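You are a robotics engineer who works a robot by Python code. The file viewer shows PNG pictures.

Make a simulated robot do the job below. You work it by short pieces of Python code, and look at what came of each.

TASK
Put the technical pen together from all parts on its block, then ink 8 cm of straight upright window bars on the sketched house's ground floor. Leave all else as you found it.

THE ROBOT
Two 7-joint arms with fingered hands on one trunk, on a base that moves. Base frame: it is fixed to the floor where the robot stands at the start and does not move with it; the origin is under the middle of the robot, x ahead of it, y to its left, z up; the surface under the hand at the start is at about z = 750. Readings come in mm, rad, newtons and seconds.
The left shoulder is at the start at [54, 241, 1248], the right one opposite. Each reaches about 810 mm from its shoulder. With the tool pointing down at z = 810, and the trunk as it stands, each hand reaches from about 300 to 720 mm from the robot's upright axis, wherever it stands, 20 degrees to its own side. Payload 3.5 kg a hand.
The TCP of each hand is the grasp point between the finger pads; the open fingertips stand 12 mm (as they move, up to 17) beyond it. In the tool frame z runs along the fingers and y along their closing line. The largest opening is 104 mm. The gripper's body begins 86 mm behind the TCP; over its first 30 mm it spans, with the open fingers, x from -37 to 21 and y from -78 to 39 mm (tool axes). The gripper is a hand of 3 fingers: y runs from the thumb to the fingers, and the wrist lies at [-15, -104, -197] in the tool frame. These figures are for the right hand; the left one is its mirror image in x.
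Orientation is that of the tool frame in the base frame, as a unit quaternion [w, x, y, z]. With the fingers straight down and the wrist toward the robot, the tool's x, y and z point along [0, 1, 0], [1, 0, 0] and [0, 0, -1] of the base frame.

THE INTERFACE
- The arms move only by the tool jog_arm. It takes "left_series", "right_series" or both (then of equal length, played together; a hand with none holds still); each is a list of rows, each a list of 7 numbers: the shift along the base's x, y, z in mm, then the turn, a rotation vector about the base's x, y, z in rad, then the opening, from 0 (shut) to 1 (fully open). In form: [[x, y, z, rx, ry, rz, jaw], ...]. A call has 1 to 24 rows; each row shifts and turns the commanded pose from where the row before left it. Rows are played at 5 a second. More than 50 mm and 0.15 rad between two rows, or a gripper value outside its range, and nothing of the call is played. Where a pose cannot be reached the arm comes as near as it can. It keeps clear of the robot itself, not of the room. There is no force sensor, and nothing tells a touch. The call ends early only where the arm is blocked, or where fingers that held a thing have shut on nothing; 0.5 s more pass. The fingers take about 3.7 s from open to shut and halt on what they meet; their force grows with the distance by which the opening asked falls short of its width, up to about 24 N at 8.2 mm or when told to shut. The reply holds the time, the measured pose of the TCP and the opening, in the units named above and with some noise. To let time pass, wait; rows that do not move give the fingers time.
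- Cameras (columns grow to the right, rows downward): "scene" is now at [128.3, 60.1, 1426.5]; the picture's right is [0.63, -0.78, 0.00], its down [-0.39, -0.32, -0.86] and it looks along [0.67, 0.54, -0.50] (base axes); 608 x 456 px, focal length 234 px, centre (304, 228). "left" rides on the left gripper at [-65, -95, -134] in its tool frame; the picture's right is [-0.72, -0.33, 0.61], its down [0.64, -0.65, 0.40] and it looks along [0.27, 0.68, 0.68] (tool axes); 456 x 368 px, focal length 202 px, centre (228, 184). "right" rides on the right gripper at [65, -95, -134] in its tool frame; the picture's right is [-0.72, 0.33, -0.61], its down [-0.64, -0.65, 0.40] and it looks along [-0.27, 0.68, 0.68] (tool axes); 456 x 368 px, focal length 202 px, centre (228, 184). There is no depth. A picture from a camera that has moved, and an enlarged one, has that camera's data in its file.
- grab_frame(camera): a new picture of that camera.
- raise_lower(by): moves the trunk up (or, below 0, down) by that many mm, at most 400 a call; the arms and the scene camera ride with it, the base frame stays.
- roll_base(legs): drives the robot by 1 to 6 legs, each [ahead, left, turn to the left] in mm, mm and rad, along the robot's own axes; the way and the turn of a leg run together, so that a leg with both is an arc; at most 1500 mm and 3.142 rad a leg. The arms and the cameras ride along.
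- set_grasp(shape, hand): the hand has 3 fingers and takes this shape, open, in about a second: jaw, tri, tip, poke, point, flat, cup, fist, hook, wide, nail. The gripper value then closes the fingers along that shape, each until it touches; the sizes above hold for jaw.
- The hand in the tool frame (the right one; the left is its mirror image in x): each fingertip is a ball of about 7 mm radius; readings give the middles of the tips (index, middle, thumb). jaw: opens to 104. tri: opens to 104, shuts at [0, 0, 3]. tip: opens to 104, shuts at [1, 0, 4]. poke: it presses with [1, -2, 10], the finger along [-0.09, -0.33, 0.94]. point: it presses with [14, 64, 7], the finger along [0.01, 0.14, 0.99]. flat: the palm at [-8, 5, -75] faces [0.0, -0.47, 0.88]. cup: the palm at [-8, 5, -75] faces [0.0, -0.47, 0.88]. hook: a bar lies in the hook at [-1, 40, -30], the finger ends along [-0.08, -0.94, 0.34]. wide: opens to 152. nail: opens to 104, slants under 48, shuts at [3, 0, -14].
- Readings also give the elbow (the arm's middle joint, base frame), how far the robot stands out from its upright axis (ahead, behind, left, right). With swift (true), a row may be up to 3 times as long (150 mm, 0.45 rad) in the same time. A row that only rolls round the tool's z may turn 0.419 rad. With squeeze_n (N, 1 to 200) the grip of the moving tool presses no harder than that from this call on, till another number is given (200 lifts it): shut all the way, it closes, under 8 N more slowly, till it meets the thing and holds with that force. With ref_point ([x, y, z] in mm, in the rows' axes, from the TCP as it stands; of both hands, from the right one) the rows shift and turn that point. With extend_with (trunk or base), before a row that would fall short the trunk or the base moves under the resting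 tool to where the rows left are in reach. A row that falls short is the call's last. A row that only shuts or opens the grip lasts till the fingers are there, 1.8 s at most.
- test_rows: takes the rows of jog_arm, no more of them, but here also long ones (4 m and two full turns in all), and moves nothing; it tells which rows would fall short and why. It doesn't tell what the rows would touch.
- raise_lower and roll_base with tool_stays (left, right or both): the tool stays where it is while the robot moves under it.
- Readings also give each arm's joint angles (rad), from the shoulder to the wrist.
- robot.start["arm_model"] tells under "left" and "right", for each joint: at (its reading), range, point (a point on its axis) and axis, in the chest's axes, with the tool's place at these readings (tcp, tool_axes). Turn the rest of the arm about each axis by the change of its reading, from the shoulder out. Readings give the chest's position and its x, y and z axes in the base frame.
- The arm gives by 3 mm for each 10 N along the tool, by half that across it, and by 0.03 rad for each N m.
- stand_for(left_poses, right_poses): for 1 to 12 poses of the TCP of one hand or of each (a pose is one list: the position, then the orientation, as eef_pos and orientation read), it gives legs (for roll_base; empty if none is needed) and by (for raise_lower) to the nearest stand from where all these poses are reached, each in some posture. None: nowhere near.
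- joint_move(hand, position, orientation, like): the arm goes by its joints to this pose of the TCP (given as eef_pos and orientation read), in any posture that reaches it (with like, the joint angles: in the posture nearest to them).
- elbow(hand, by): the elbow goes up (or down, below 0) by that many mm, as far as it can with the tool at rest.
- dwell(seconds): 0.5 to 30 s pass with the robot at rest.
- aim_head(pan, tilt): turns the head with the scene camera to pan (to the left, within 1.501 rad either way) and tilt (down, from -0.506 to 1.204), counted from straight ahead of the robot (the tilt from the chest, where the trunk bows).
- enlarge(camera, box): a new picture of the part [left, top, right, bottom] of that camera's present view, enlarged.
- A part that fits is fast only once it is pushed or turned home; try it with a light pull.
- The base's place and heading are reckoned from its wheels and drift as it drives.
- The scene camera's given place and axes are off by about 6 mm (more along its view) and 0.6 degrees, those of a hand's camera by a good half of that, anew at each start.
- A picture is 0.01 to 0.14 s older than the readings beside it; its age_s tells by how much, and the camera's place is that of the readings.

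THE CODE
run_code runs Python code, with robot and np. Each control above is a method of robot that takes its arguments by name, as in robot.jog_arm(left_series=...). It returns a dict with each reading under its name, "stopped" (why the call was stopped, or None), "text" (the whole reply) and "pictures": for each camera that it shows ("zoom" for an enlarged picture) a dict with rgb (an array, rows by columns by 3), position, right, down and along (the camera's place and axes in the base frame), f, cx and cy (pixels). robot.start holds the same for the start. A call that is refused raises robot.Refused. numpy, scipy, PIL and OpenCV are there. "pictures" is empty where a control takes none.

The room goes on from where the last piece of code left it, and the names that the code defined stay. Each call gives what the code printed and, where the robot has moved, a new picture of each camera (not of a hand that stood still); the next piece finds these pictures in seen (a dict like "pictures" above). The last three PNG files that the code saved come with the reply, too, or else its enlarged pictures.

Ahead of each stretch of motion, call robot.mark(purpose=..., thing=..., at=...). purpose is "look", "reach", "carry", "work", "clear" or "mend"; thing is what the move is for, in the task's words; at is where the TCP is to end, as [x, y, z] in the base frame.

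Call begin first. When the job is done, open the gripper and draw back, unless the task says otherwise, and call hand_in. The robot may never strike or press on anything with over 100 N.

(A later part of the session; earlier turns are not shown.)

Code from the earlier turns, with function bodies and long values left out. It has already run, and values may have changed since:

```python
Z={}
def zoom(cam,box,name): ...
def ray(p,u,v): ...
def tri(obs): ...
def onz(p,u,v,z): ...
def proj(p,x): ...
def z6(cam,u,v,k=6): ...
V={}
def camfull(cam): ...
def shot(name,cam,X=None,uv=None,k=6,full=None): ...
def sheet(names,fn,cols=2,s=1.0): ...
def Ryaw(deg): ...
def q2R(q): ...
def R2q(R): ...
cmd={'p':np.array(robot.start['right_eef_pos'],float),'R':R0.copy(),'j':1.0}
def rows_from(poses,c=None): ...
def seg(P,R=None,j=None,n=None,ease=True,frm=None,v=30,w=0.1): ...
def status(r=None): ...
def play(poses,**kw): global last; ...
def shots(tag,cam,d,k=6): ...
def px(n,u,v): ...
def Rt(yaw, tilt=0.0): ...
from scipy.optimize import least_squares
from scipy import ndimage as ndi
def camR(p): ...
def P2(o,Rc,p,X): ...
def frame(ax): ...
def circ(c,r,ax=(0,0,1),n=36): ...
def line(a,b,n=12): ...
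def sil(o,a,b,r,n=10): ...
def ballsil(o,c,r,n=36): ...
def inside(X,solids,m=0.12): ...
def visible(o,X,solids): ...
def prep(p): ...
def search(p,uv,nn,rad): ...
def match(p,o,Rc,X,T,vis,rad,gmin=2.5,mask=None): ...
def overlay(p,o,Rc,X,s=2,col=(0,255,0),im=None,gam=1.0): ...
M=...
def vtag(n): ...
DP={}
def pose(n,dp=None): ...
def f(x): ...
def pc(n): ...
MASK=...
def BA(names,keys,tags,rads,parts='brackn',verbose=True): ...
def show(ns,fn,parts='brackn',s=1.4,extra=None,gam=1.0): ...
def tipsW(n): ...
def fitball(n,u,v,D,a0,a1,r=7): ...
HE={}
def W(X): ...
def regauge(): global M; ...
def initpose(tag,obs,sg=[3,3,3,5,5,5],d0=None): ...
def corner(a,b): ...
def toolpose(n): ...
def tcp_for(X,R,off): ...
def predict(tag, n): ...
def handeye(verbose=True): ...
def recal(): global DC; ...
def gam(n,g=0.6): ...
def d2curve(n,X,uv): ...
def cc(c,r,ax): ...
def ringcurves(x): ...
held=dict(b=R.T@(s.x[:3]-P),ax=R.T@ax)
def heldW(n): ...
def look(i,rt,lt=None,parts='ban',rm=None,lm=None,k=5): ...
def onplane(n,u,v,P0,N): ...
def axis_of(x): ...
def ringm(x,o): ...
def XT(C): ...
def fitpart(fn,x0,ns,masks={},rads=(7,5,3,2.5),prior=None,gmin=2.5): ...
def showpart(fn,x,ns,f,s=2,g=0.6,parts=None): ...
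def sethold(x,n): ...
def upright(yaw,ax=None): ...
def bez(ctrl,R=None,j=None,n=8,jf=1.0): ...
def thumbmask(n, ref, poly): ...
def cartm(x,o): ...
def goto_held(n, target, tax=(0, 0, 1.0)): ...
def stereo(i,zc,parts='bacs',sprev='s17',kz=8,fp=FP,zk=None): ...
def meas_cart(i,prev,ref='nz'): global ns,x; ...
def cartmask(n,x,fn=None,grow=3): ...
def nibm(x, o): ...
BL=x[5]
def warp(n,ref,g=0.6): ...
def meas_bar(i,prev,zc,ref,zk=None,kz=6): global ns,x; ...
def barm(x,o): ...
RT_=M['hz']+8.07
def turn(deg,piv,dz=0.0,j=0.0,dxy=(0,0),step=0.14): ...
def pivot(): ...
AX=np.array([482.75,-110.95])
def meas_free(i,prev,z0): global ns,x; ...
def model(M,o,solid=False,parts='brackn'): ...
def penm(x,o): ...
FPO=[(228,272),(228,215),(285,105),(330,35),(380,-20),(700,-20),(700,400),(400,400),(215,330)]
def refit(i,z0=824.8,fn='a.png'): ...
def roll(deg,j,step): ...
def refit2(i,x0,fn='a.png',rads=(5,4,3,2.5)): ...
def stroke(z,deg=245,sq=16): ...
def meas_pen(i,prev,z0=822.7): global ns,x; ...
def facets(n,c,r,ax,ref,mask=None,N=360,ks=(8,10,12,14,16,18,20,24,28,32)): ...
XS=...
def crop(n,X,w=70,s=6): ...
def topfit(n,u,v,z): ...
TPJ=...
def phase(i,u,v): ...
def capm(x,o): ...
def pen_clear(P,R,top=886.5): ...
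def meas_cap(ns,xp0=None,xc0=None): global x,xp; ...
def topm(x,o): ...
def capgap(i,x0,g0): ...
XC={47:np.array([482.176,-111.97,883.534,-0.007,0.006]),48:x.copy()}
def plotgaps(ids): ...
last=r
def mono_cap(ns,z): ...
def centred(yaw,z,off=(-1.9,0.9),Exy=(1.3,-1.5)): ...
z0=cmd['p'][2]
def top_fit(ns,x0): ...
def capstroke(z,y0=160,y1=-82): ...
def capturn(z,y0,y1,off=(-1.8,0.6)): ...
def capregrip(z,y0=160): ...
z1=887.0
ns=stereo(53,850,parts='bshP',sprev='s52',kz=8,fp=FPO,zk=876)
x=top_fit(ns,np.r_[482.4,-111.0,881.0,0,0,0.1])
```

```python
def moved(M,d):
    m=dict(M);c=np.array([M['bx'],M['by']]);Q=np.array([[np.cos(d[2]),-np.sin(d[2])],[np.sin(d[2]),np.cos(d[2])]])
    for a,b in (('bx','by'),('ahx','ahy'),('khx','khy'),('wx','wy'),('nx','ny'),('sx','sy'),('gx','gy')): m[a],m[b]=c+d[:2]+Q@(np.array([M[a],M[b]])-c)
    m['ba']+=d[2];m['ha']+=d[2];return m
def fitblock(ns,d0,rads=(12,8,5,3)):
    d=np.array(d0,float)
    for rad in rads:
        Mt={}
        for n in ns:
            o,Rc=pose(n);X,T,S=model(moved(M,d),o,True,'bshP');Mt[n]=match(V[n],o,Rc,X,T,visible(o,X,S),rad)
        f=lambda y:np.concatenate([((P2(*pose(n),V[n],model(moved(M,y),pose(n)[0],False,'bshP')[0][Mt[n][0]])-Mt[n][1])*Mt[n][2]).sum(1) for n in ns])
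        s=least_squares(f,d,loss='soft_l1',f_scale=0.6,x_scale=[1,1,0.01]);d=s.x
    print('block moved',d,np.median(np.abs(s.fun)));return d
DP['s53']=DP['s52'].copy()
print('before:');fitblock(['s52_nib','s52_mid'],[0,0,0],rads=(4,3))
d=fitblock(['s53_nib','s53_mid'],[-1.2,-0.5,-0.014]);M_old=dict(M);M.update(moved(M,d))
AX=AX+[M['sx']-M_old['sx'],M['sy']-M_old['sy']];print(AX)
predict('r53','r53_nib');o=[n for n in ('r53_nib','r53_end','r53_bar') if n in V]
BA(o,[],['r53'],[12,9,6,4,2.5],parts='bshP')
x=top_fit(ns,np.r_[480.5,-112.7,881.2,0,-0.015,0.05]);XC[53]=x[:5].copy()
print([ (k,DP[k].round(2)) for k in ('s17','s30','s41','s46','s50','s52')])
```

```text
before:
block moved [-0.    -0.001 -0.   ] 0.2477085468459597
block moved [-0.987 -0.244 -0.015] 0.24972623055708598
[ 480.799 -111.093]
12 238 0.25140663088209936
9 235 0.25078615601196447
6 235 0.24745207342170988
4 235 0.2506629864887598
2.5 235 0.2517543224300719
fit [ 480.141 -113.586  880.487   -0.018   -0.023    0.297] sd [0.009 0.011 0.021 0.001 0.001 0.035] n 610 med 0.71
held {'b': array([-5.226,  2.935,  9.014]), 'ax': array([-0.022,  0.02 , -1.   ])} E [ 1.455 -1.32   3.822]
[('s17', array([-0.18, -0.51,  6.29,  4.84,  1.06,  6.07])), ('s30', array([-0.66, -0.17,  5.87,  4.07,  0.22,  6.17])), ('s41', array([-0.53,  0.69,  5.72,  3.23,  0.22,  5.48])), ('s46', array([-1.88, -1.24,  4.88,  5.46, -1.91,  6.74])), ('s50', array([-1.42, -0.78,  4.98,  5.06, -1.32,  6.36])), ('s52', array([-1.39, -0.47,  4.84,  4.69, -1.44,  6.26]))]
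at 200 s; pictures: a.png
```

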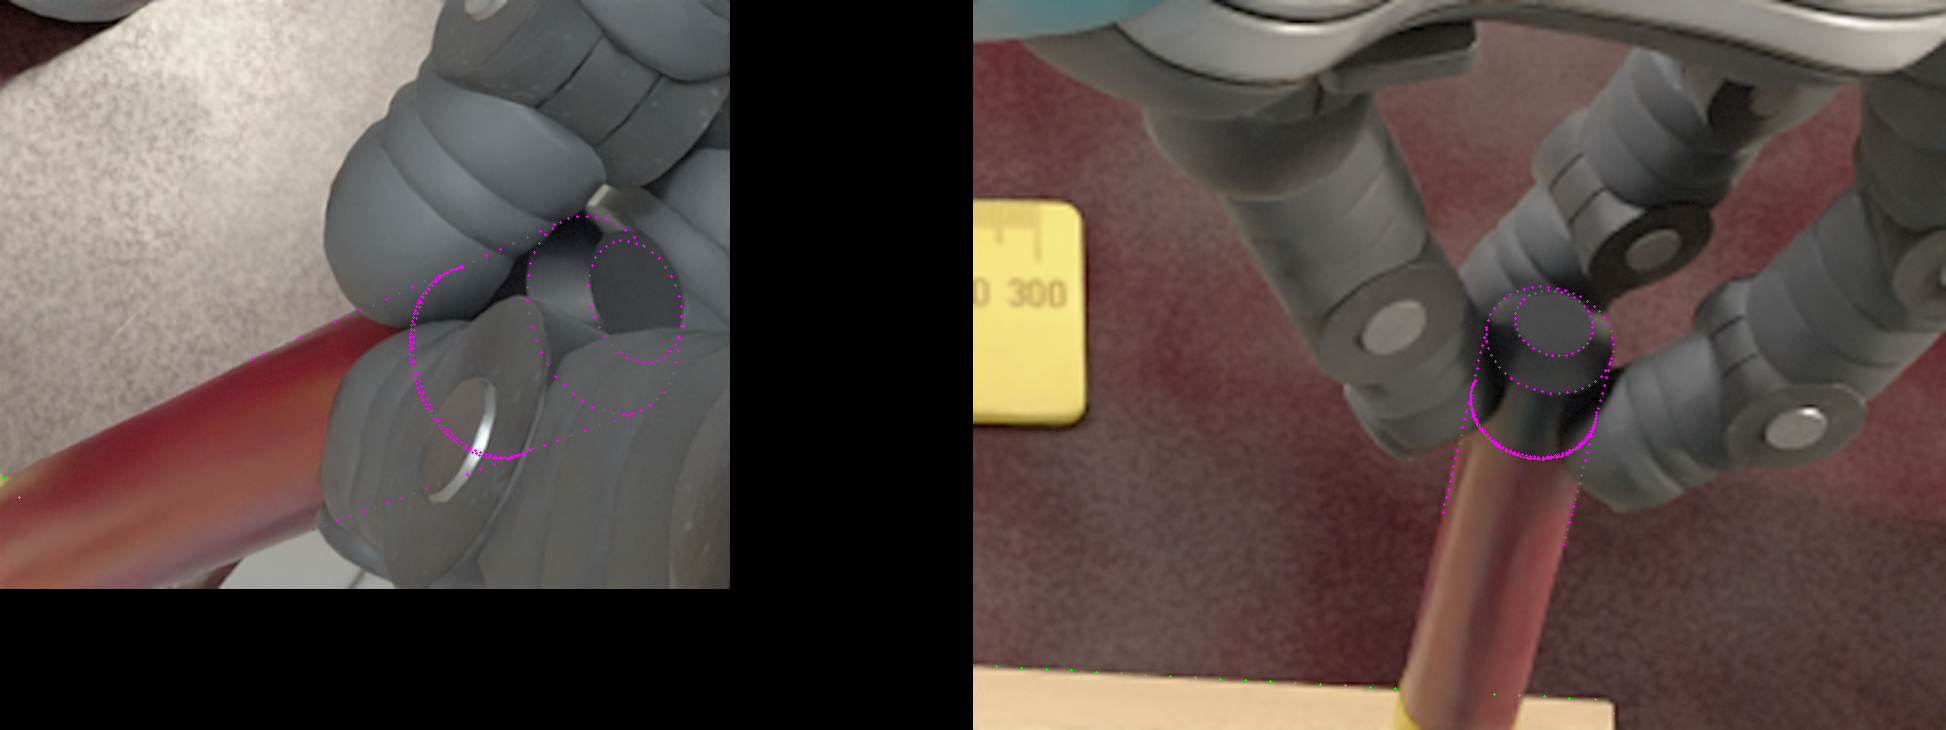

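```python
robot.mark(purpose="work", thing="black end cap: try it with a light pull", at=[485,-108,893])
piv=cmd['p']+cmd['R']@np.array([-5.2,2.9,3.3]);Pkeep=cmd['p'].copy()
poses=turn(6,piv,dz=0.5,dxy=(0.6,2.0),step=0.06)
poses+=[(poses[-1][0]+[0,0,dz],poses[-1][1],0.0) for dz in (2,4)]
r=play(poses)
HE['e']=np.array([1.2,-1.3,3.0])
ns=stereo(54,835,parts='bshP',sprev='s52',kz=6,fp=FPO,zk=853)
def wholem(x,o):
    # x[:3]: foot of the barrel
    a=axis_of(x);b=x[:3];t=b+BL*a;r=M['ar'];g=b-8*a
    C,S=capm(np.r_[t,x[3:5]],o)
    return C+[circ(b,r,a,60),circ(g,6.73,a,60)]+sil(o,b,t,r,40),S+[(b,t,r,r),(g,b,6.73,6.73)]
def fit_whole(ns,x0,masks=None,rads=(14,10,7,5,3),parts='bsh'):
    mk=masks if masks is not None else {n:[thumbmask(n,'r40z_k',TPJ)] for n in ns if n[0]=='r'}
    x=fitpart(wholem,np.array(x0,float),ns,mk,rads=rads,prior=[3,3,3,.05,.05],gmin=1);sethold(x,ns[0]);showpart(wholem,x,ns[1::2],'a.png',s=1.6,parts=parts);return x
x=fit_whole(ns,np.r_[AX,RT_+3,0,0]);print('pen raised by',x[2]-RT_)
```

```text
t 201.6 stopped None pos [ 484.2 -105.9  892.5] err [0.553 0.229 2.33 ] rot err [-0.002 -0.002 -0.002] w 3.3 tips [[6.1, 3.9, 2.5], [-11.1, 10.0, 4.0], [5.3, -6.9, 2.9]]
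fit [ 480.51  -110.414  825.873   -0.014    0.014] sd [0.012 0.013 0.024 0.    0.   ] n 783 med 0.46
held {'b': array([-5.364,  0.956, 67.114]), 'ax': array([-0.01 , -0.012, -1.   ])} E [ 1.789 -1.734  2.809]
pen raised by 3.4928676410733033
at 202 s; pictures: scene, right, a.png
```

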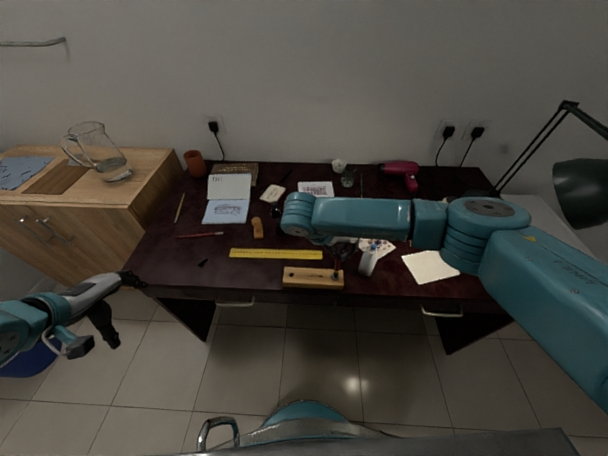

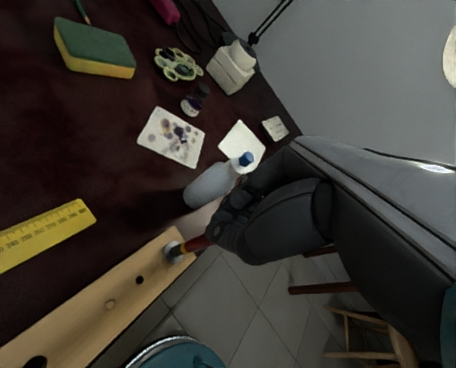

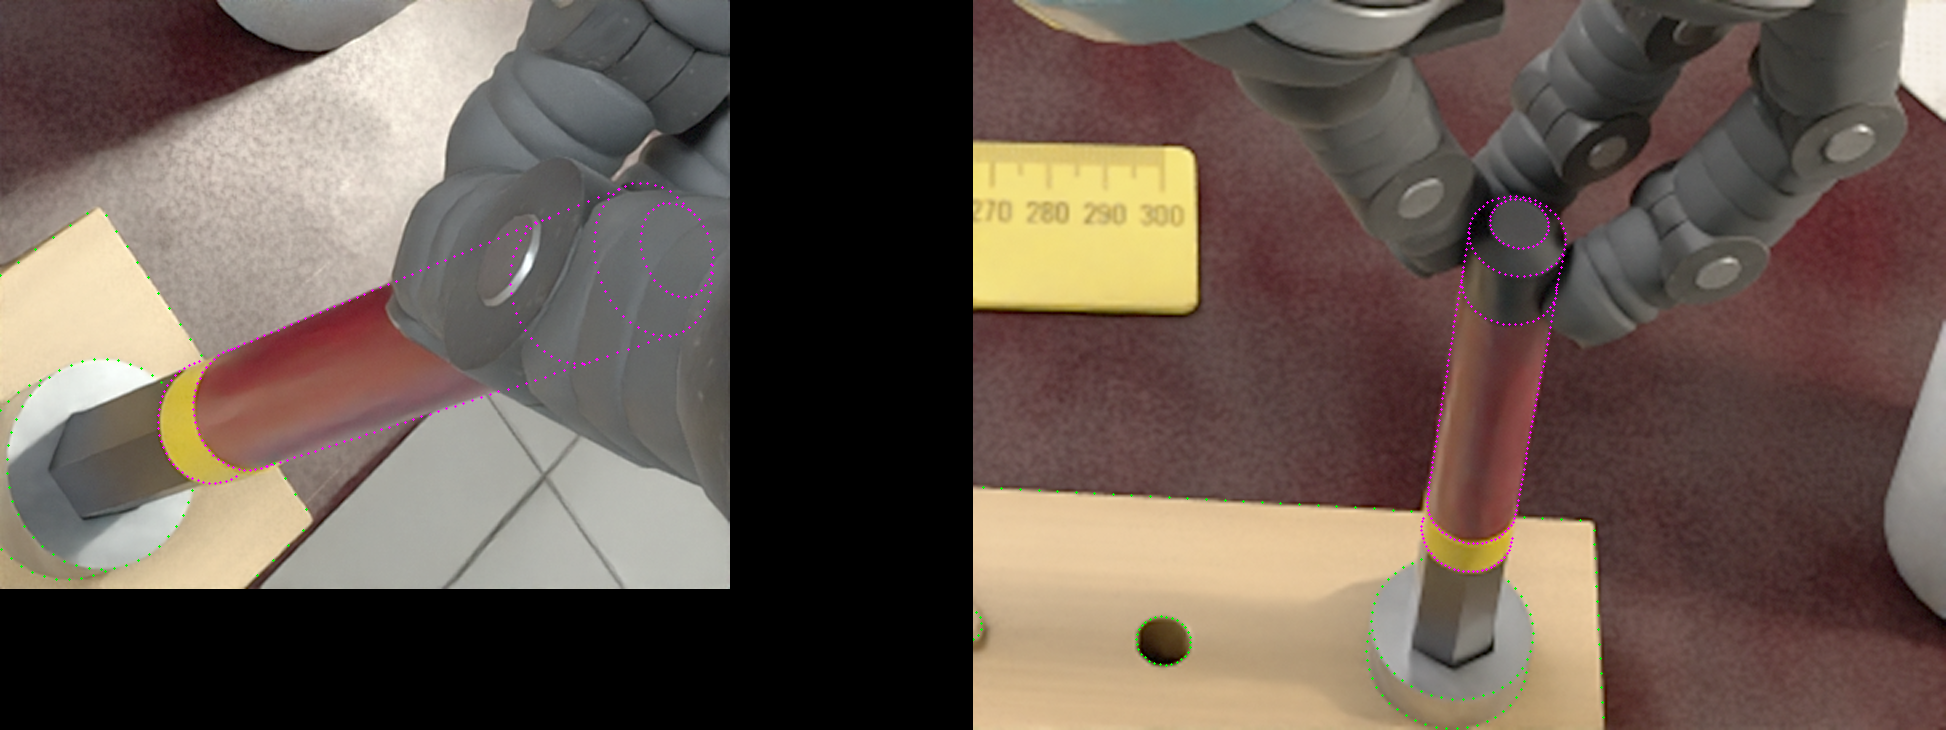

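```python
def hexang(ns,xb):
    a=axis_of(xb);u,w,_=frame(a);best=[]
    for ang in np.radians(np.arange(-30,30,1.0)):
        sc=0
        for n in ns:
            o,Rc=pose(n);I=prep(V[n])
            for i in range(6):
                h=M['hR']*(u*np.cos(M['ha']+ang+i*np.pi/3)+w*np.sin(M['ha']+ang+i*np.pi/3));d=o-xb[:3];d-=a*(d@a)
                if h@d/np.linalg.norm(d)/M['hR']<0.62: continue
                X=xb[:3]+h-np.outer(np.linspace(13,28,12),a);q=P2(o,Rc,V[n],X)-0.5;t=q[-1]-q[0];nn=np.array([t[1],-t[0]])/np.linalg.norm(t)
                g=[np.stack([ndi.map_coordinates(I[...,c],[(q+k*nn)[:,1],(q+k*nn)[:,0]],order=1) for c in range(3)],-1).mean(0) for k in (-1,1)];sc+=np.linalg.norm(g[0]-g[1])
        best.append(sc)
    return np.arange(-30,30,1.0)[np.argmax(best)]
print('now',hexang(['r54z_k'],x),hexang(['s54z_k'],x))
Mh=M['ha'];M['ha']=M_old['ha']
for i in (32,38,39,41): print(i,hexang(['r%dz_k'%i],np.array(XS[i])),hexang(['s%dz_k'%i],np.array(XS[i])))
M['ha']=Mh
shots('r54zz','right',dict(g=[481,-111,797]),k=14);shots('s54zz','scene',dict(g=[481,-111,800]),k=32);sheet([gam('r54zz_g',0.7),gam('s54zz_g',0.7)],'b.png',s=1.4)
```

```text
now 2.0 0.0
32 -7.0 -3.0
38 -7.0 -2.0
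39 -9.0 -3.0
41 -7.0 -2.0
at 202 s; pictures: b.png
```

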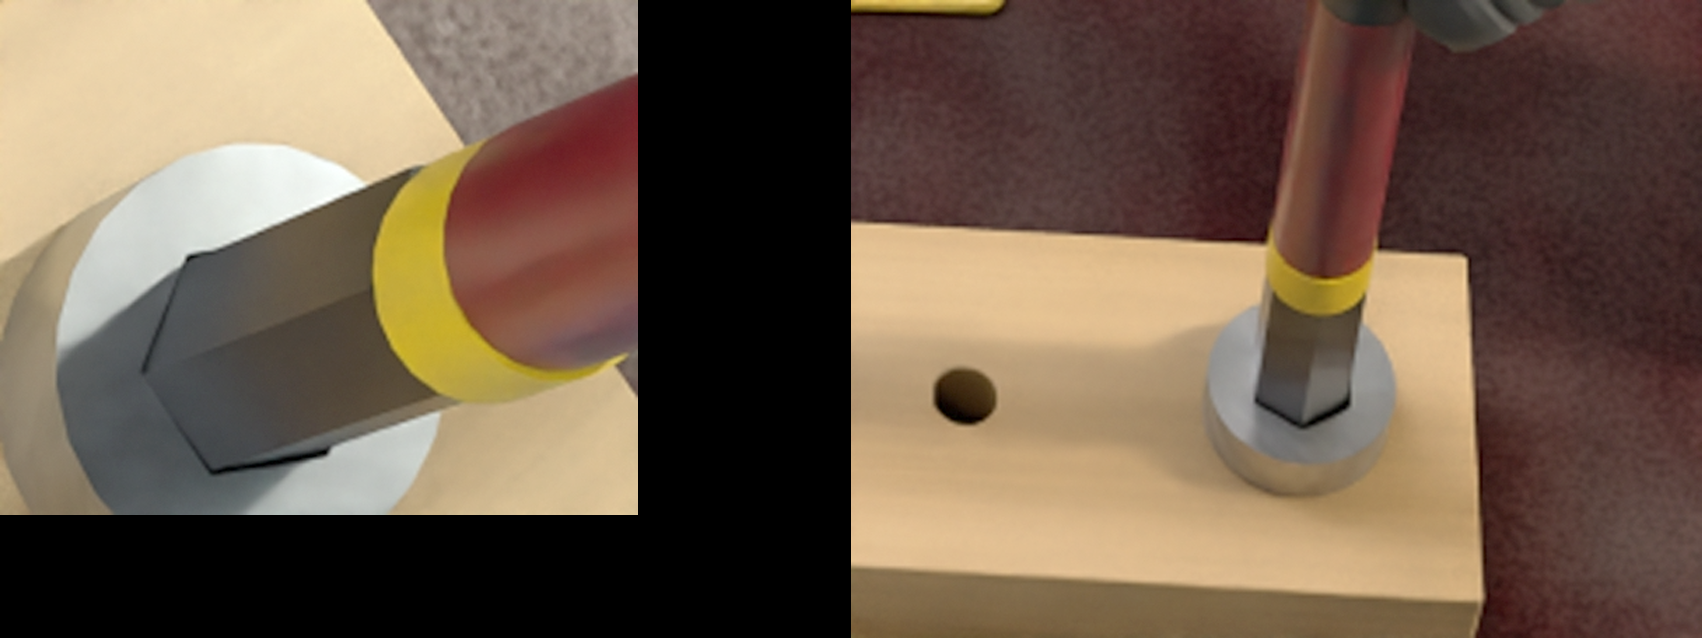

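```python
P0=cmd['p'].copy();Rb=cmd['R'];d=np.array([1.0,-1.2,0])
r=play([(P0+d/2+[0,0,-2],Rb,0.0),(P0+d+[0,0,-3.9],Rb,0.0),(P0+d+[0,0,-3.9],Rb,0.3)])
robot.mark(purpose="reach", thing="assembled technical pen, writing grip", at=[481,-111,836])
E=np.array([1.0,-1.4,3.5]);HE['e']=E.copy()
Rw=Rt(-40,4);Pg=tcp_for([AX[0],AX[1],832.5],Rw,[0.0,0.3,3.4])-E
poses=seg(Pg,Rw,0.26,n=8)
t=robot.test_rows(right_series=rows_from(poses))['text'];print(t)
r=play(poses);print(r['right_elbow'],r['right_joint angles'])
ns=stereo(55,815,parts='bshP',sprev='s54',kz=4,fp=FPO,zk=845)
x=fit_whole(ns,np.r_[AX,RT_,0,0],masks={},rads=(9,6,4,3));print('at pinch',held['b']+held['ax']*(held['b'][2]-3.3))
```

```text
t 203.5 stopped None pos [ 486.3 -107.6  889.4] err [ 1.653 -0.271  3.13 ] rot err [-0.001 -0.004 -0.002] w 30.4 tips [[5.9, 22.3, 4.7], [-10.2, 22.7, 3.7], [0.1, -22.7, 2.9]]
every row is in reach
right fingertips at the last pose, as now bent (base frame): [[501.0, -119.0, 834.0], [491.0, -133.0, 834.0], [463.0, -95.0, 831.0]]
t 205.5 stopped None pos [ 479.8 -111.7  835.7] err [ 0.412 -2.351  3.329] rot err [0.001 0.    0.001] w 27.3 tips [[5.9, 20.2, 3.1], [-10.7, 21.2, 3.8], [0.2, -22.2, 3.2]]
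[331.5, -295.7, 1138.2] [1.33, 0.279, -1.908, 1.632, 0.625, -1.632, 2.279]
fit [ 480.92  -111.295  821.898   -0.001    0.002] sd [0.014 0.025 0.031 0.    0.   ] n 580 med 0.62
held {'b': array([ 0.331, -0.888, 13.764]), 'ax': array([ 0.004,  0.069, -0.998])} E [ 1.234 -2.166  3.319]
at pinch [ 0.368 -0.17   3.325]
at 206 s; pictures: scene, right, a.png
```

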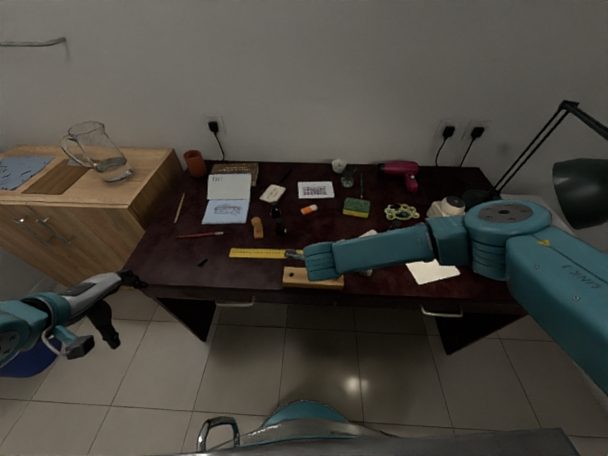

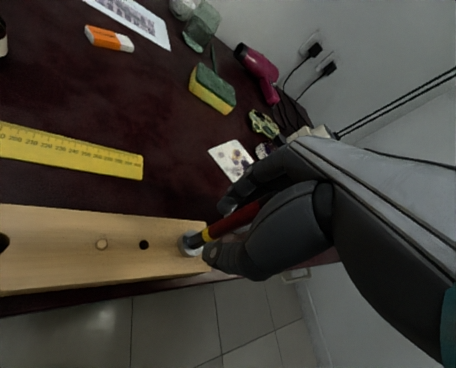

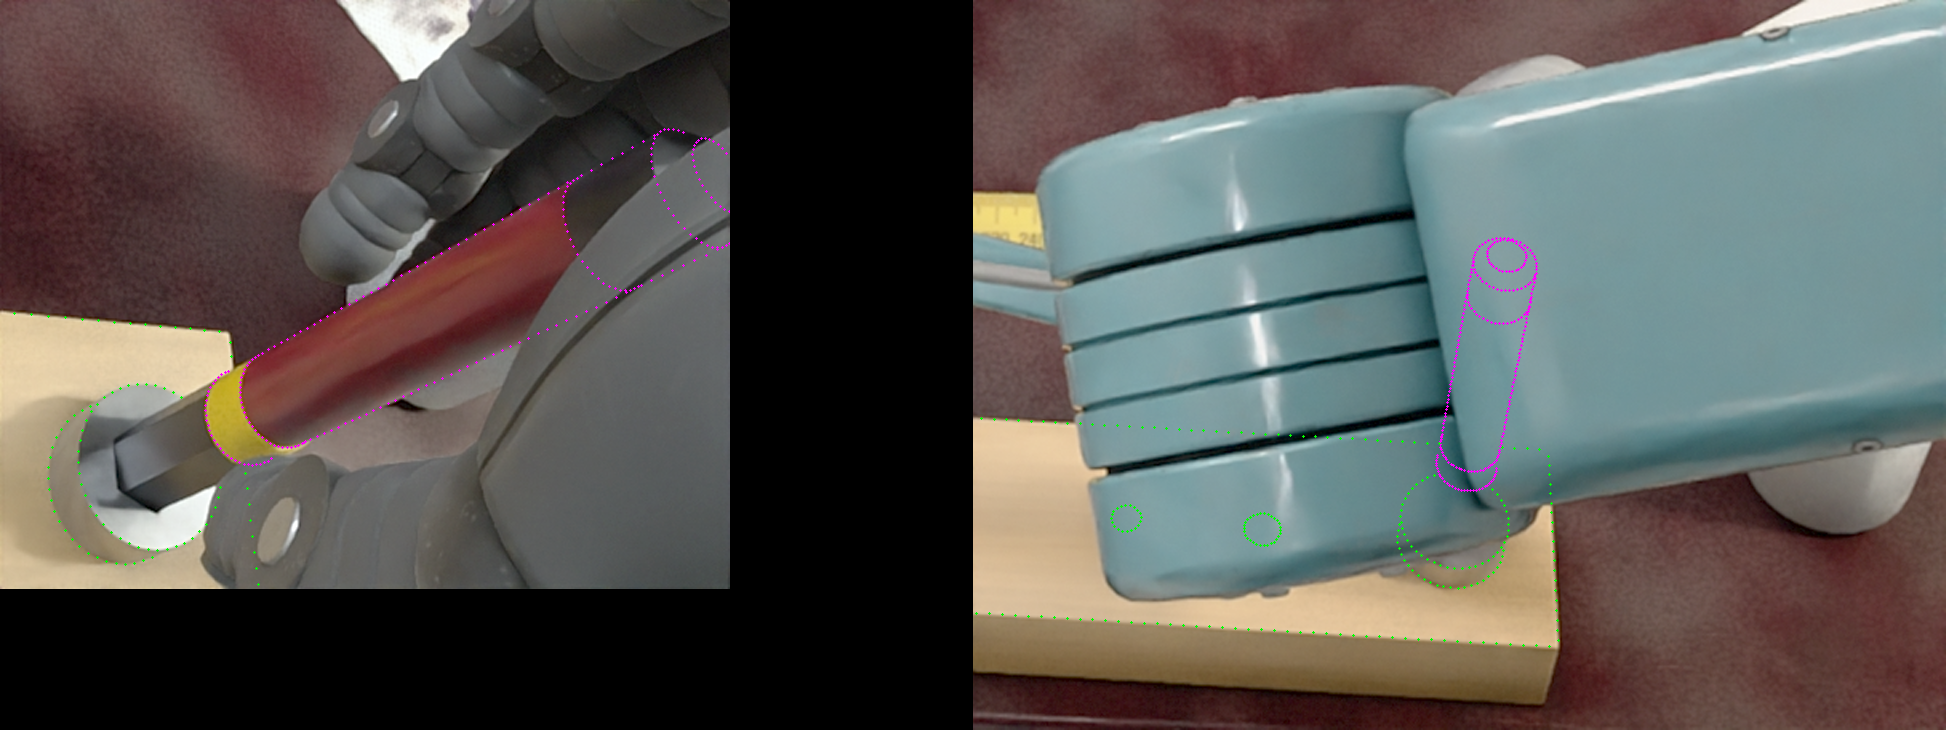

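```python
import inspect
print({k:v for k,v in last.items() if k not in('pictures','text')})
ims=[robot.grab_frame(camera=c)['pictures'][c] for c in ['scene','left','right']]
sheet([i['rgb'] for i in ims],'a.png',cols=2,s=1.5)
sheet([Z['sketch']['rgb'],Z['sketchr']['rgb'],Z['sketchl']['rgb'],V['r1z_sk']['rgb']],'b.png',cols=2,s=1.3)
```

```text
{'stopped': None, 'time': 205.5, 'left_eef_pos': [334.9, 341.5, 942.6], 'left_orientation': [0.0, 0.707, 0.707, 0.0], 'left_grip_width': 103.6, 'left_shape': 'jaw', 'left_fingertips': [[-6.0, 58.2, 3.1], [11.1, 59.6, 4.4], [-1.0, -59.8, 2.0]], 'left_joint angles': [-0.363, 0.791, 0.325, 2.506, 0.642, -1.382, 0.463], 'left_elbow': [-11.7, 464.0, 1051.7], 'right_eef_pos': [479.8, -111.7, 835.7], 'right_orientation': [0.031, 0.906, 0.423, 0.015], 'right_grip_width': 27.3, 'right_shape': 'jaw', 'right_fingertips': [[5.9, 20.2, 3.1], [-10.7, 21.2, 3.8], [0.2, -22.2, 3.2]], 'right_joint angles': [1.33, 0.279, -1.908, 1.632, 0.625, -1.632, 2.279], 'right_elbow': [331.5, -295.7, 1138.2], "right joints allow a turn about the tool's z of": [1.571, -6.283], 'trunk travel left (down, up)': [-344.0, 410.0], 'robot x, y, heading': [-0.2, -2.3, 0.005], 'stands out': [525.0, 240.0, 538.0, 364.0], 'chest position': [34.5, 0.2, 1249.3], 'chest axes': [[0.9955, 0.0, -0.0951], [0.0, 1.0, 0.0], [0.0951, 0.0, 0.9955]], 'head pan, tilt': [-0.051, 0.852]}
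at 206 s; pictures: a.png, b.png
```

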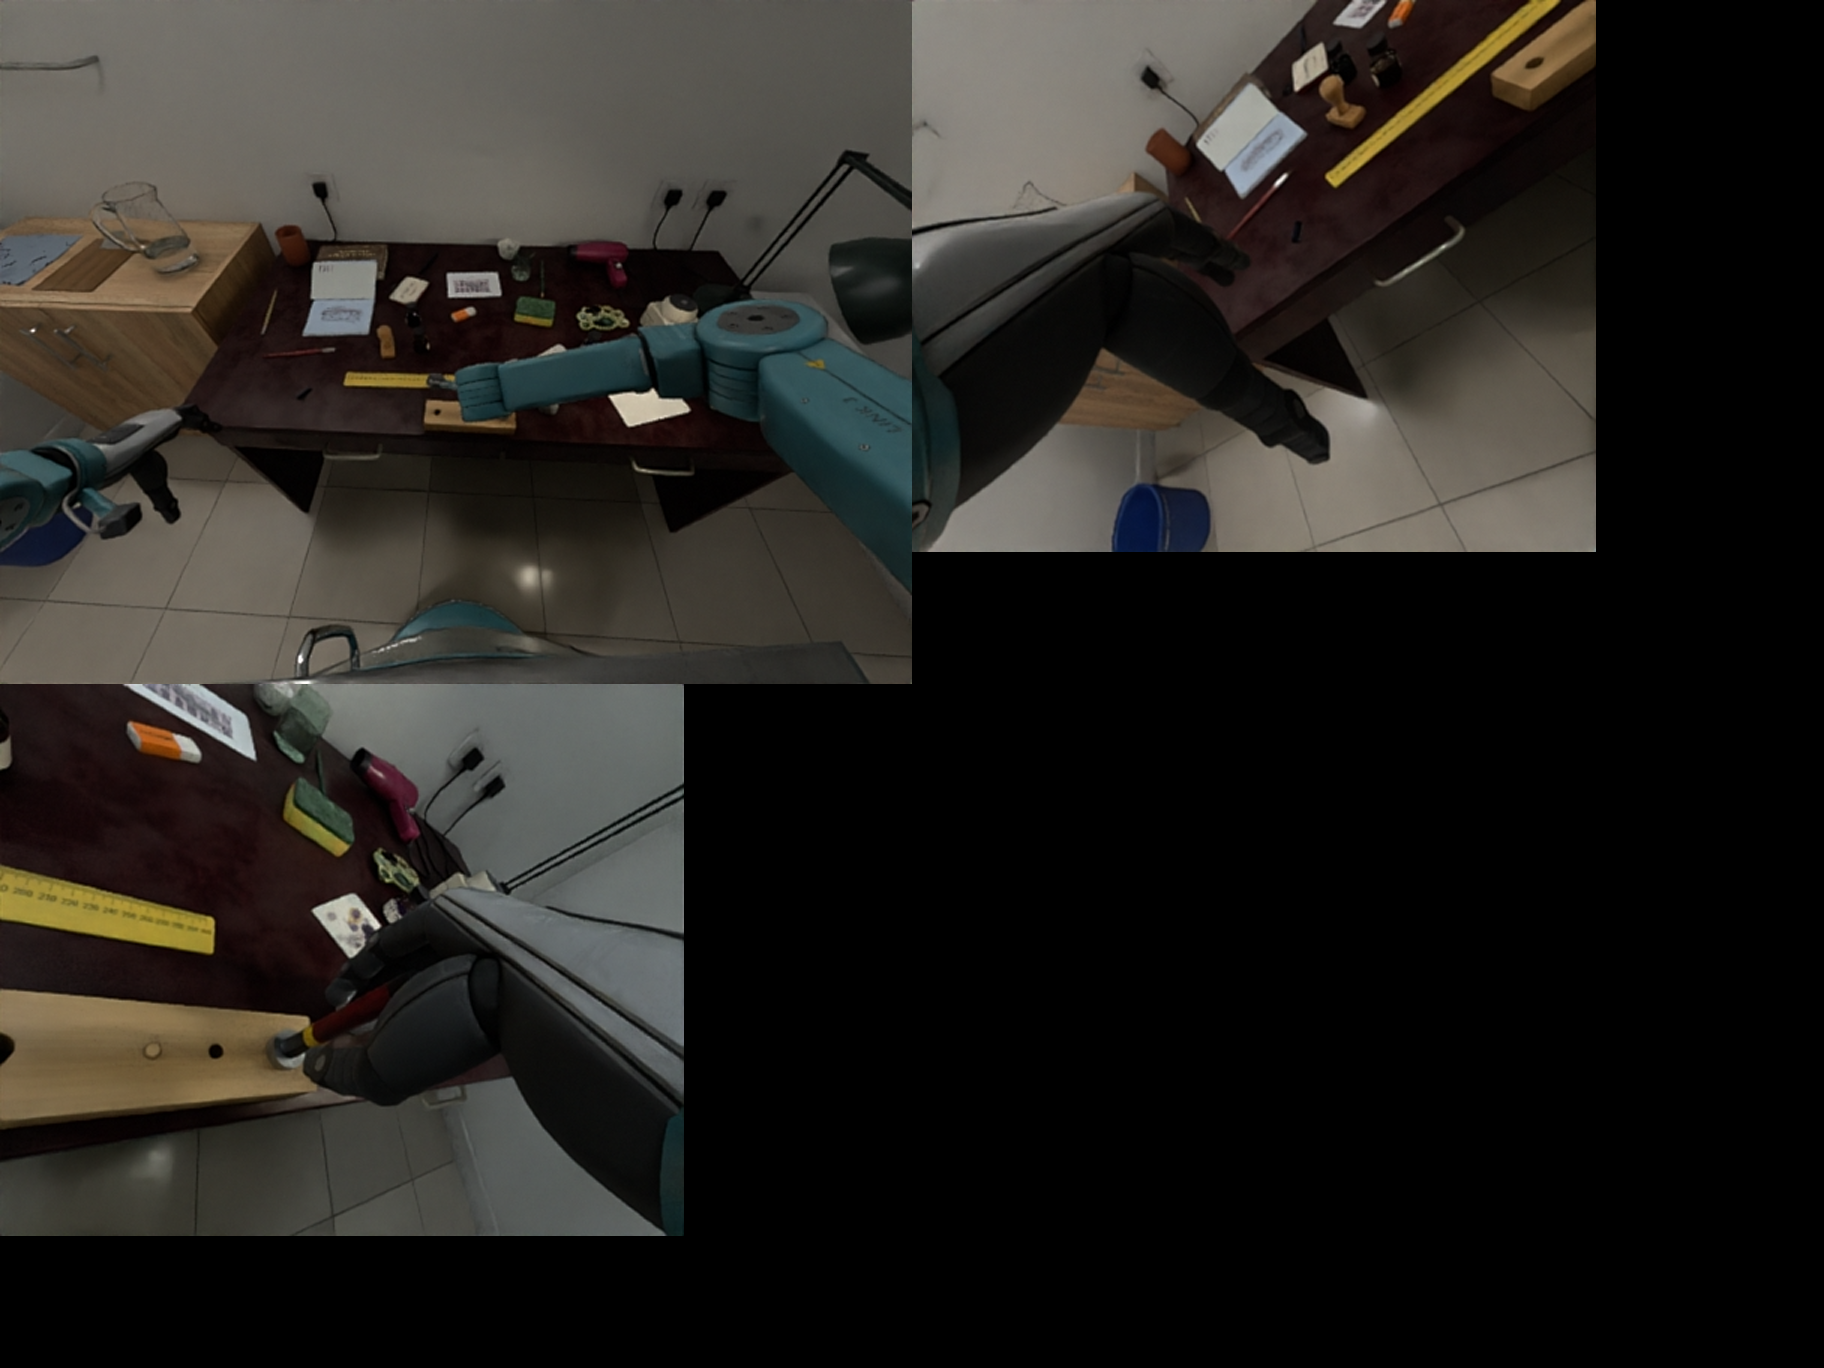

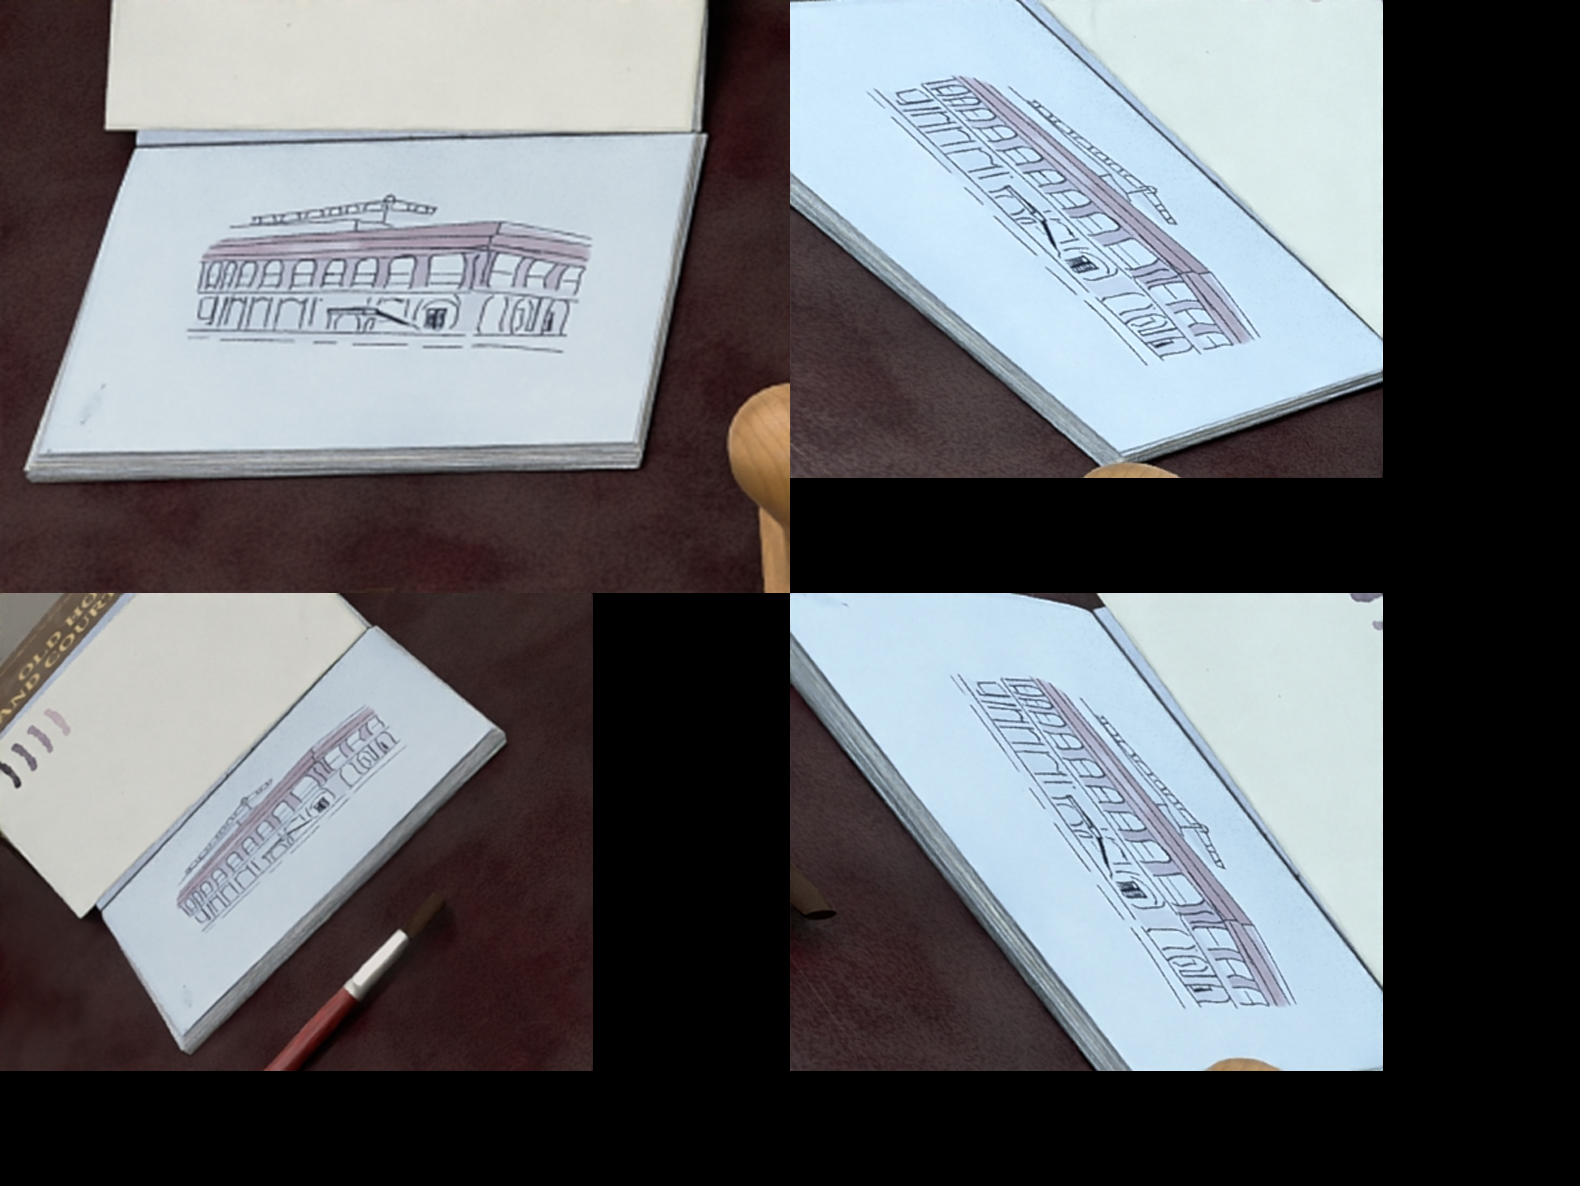

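```python
robot.mark(purpose="reach",thing="technical pen",at=[480,-111,836])
play([(cmd['p'],cmd['R'],0.0),(cmd['p'],cmd['R'],0.0)],squeeze_n=14)
o=look(56,dict(nib=[483,-111,815],end=[482,-111,790],bar=[494,10,790]))
for n in o: MASK[n]=[thumbmask(n,'r40z_k',TPJ)]
BA(o,[],['r56'],[9,6,4,2.5],parts='bsh',verbose=False)
zz=shots('r56z','right',dict(k=[481,-111,820]),k=6)
print(toolpose(o[0]), toolpose(o[0])[0]-cmd['p'])
sheet([gam(o[0],0.6),gam(zz[0],0.6)],'a.png',s=2)
```

```text
t 207.3 stopped None pos [ 479.7 -111.4  835.7] err [ 0.312 -2.051  3.329] rot err [0.005 0.002 0.001] w 4.7 tips [[6.0, 10.7, 3.6], [-10.8, 6.4, 3.7], [0.6, -8.9, 1.8]]
(array([ 480.555, -111.112,  835.686]), array([[ 0.643,  0.764,  0.054],
       [ 0.766, -0.641, -0.044],
       [ 0.001,  0.07 , -0.998]])) [ 1.167 -1.764  3.315]
at 207 s; pictures: scene, right, a.png
```

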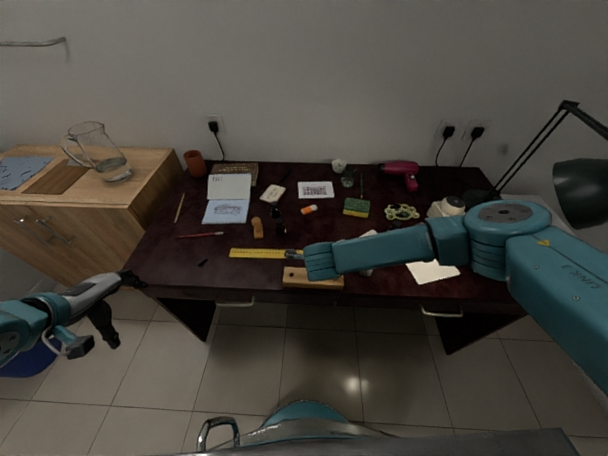

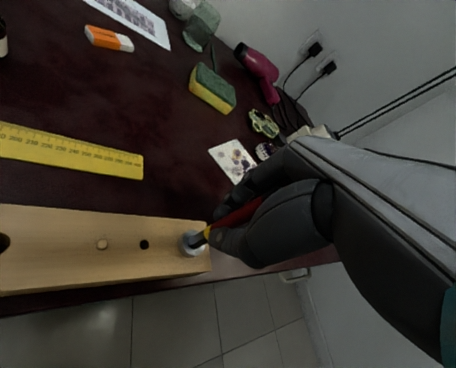

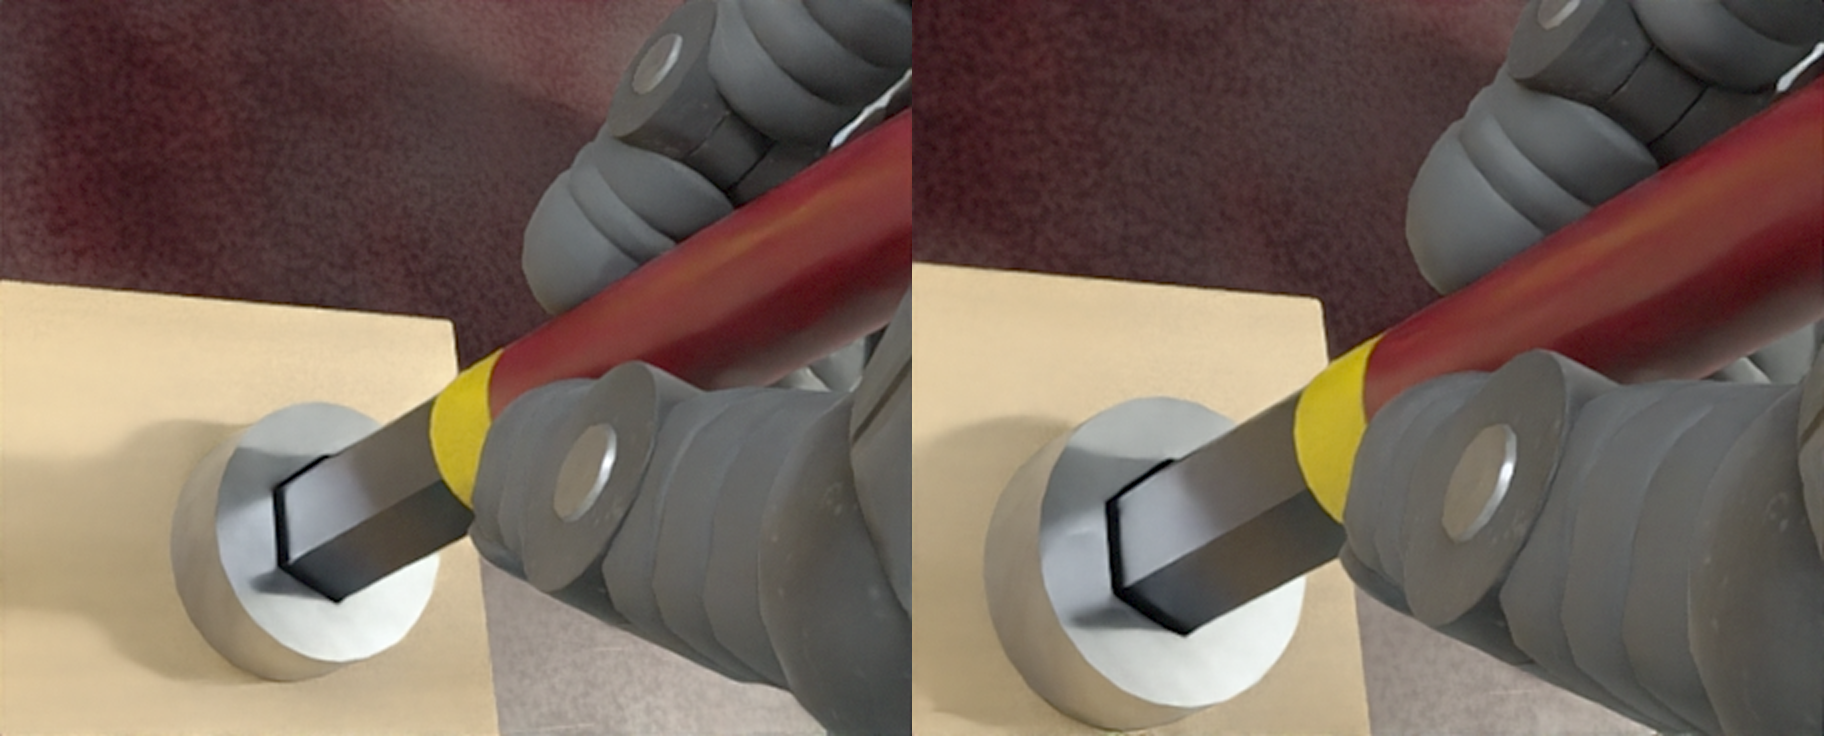

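```python
print(M)
x=fitpart(wholem,np.array([480.8,-111.1,822.4,0,0]),[o[0],zz[0]],{n:[thumbmask(n,'r40z_k',TPJ)] for n in [o[0],zz[0]]},rads=(14,10,7,5,3),prior=[1.5,1.5,.1,.05,.05],gmin=1)
sethold(x,o[0]);showpart(wholem,x,[o[0],zz[0]],'a.png',s=2,parts='bsh')
```

```text
{'bx': np.float64(488.1714618314901), 'by': np.float64(-45.55766085006147), 'ba': np.float64(-0.11152768837703261), 'bL': np.float64(179.56136950377558), 'bW': np.float64(51.7962618517676), 'bz': np.float64(780.3002578739074), 'rx': np.float64(492.0249426952734), 'ry': np.float64(-6.506666413979762), 'ro': np.float64(6.7322244873247605), 'ri': np.float64(4.902190150862089), 'rz': np.float64(788.3807435052576), 'ax': np.float64(495.5943775358775), 'ay': np.float64(20.30230911053639), 'ar': np.float64(6.554649648958708), 'az': np.float64(812.3478589669052), 'asr': np.float64(1.945860208357677), 'ast': np.float64(0.9982257281200212), 'asz': np.float64(817.3475063048758), 'ahx': np.float64(495.5914987362646), 'ahy': np.float64(19.91702635099304), 'ahr': np.float64(7.422634171429334), 'abx': np.float64(495.6268633067491), 'aby': np.float64(20.295972545116648), 'cx': np.float64(500.04518292232694), 'cy': np.float64(-44.37078713958836), 'cr': np.float64(6.50812239592453), 'ct': np.float64(3.964969665272873), 'cc': np.float64(792.2957518167545), 'cz': np.float64(795.3444765532189), 'kx': np.float64(487.11462104035706), 'ky': np.float64(-67.21374854060689), 'kr': np.float64(3.578349121866791), 'kt': np.float64(2.58511336325053), 'kc': np.float64(796.7918845483165), 'kz': np.float64(799.2929319205457), 'kbx': np.float64(487.11633200104774), 'kby': np.float64(-67.26250241125395), 'nx': np.float64(480.73003721453455), 'ny': np.float64(-111.00173515674479), 'sx': np.float64(480.84499386414063), 'sy': np.float64(-111.07769888562511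), 'sr': np.float64(12.4112560919621), 'sz': np.float64(789.4547491127339), 'hR': np.float64(6.927057712222204), 'ha': np.float64(-0.11155587874644067), 'hz': np.float64(814.3100378101947), 'pr': np.float64(4.560234215251047), 'pt': np.float64(3.819560681473437), 'pc': np.float64(825.6904346652598), 'pz': np.float64(827.3529615813793), 'nr': np.float64(1.5094324436011515), 'nt': np.float64(0.9300755757208367), 'nz': np.float64(831.569813641079), 'gx': np.float64(480.65669762248893), 'gy': np.float64(-111.28336280860458), 'khx': np.float64(485.7369954048101), 'khy': np.float64(-67.37746436774871), 'khr': np.float64(4.24576761438557), 'wx': np.float64(489.314936267954), 'wy': np.float64(-35.669693932648755), 'wz': np.float64(781.8203996853726), 'wr': np.float64(3.4759903821246128)}
fit [ 481.79  -112.743  822.409    0.033   -0.035] sd [0.027 0.043 0.05  0.002 0.005] n 148 med 0.53
held {'b': array([-0.47 ,  1.057, 13.384]), 'ax': array([-0.005,  0.118, -0.993])} E [ 1.167 -1.764  3.315]
at 207 s; pictures: a.png
```

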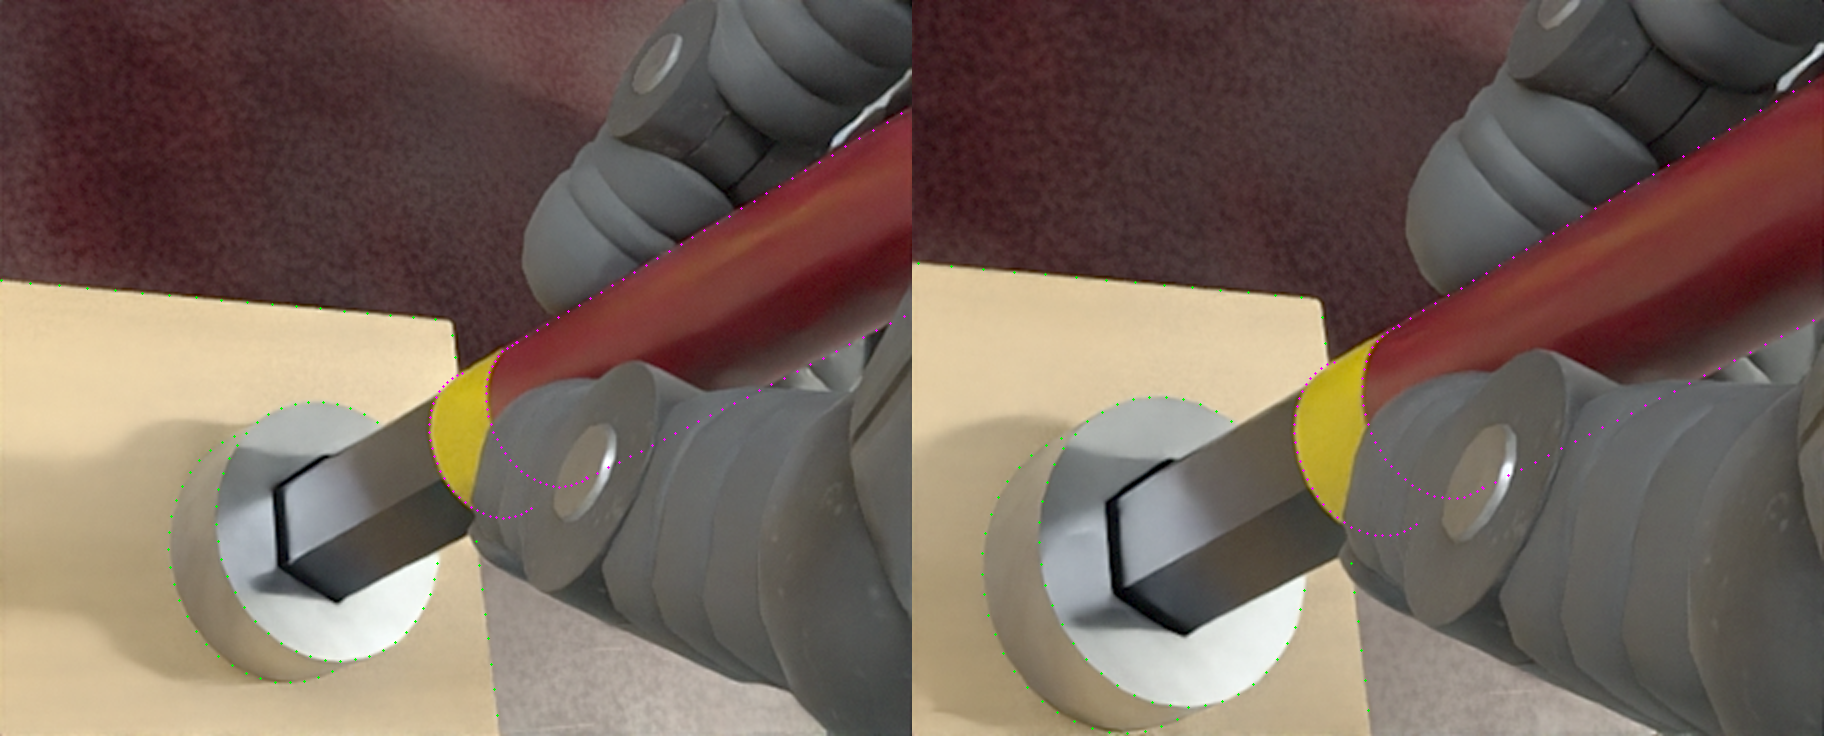

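```python
GRIP0=dict(p=cmd['p'].copy(),R=cmd['R'].copy(),hexang=hexang([o[0],zz[0]],x));print(GRIP0)
robot.mark(purpose="carry",thing="technical pen",at=[479,-110,886])
p0=cmd['p'].copy()
ps=[(p0+np.array(d),cmd['R'],0.0) for d in [(-0.6,0.9,0.5),(-1.1,1.7,2),(-1.2,1.8,5),(-1.2,1.8,9),(-1.2,1.8,14),(-1.2,1.8,19),(-1.2,1.8,25),(-1.2,1.8,31),(-1.2,1.8,37),(-1.2,1.8,43),(-1.2,1.8,48),(-1.2,1.8,50)]]
play(ps,squeeze_n=14)
o=look(57,dict(nib=[481,-111,830],end=[482,-111,795],bar=[494,10,790]))
for n in o: MASK[n]=[thumbmask(n,'r40z_k',TPJ)]
zz=shots('r57','right',dict(k=[481,-111,870]),k=5)
sheet([gam(o[0],0.6),gam(o[1],0.6),gam(zz[0],0.6),gam(o[2],0.6)],'a.png',s=1.8)
```

```text
{'p': array([ 479.388, -109.349,  832.371]), 'R': array([[ 0.643,  0.764,  0.053],
       [ 0.766, -0.641, -0.045],
       [ 0.   ,  0.07 , -0.998]]), 'hexang': np.float64(-1.0)}
t 210.1 stopped None pos [ 479.8 -107.3  884.5] err [1.612 0.249 2.129] rot err [0.005 0.002 0.001] w 4.6 tips [[6.0, 10.7, 3.6], [-10.8, 6.4, 3.7], [0.2, -10.0, 2.9]]
at 210 s; pictures: scene, right, a.png
```

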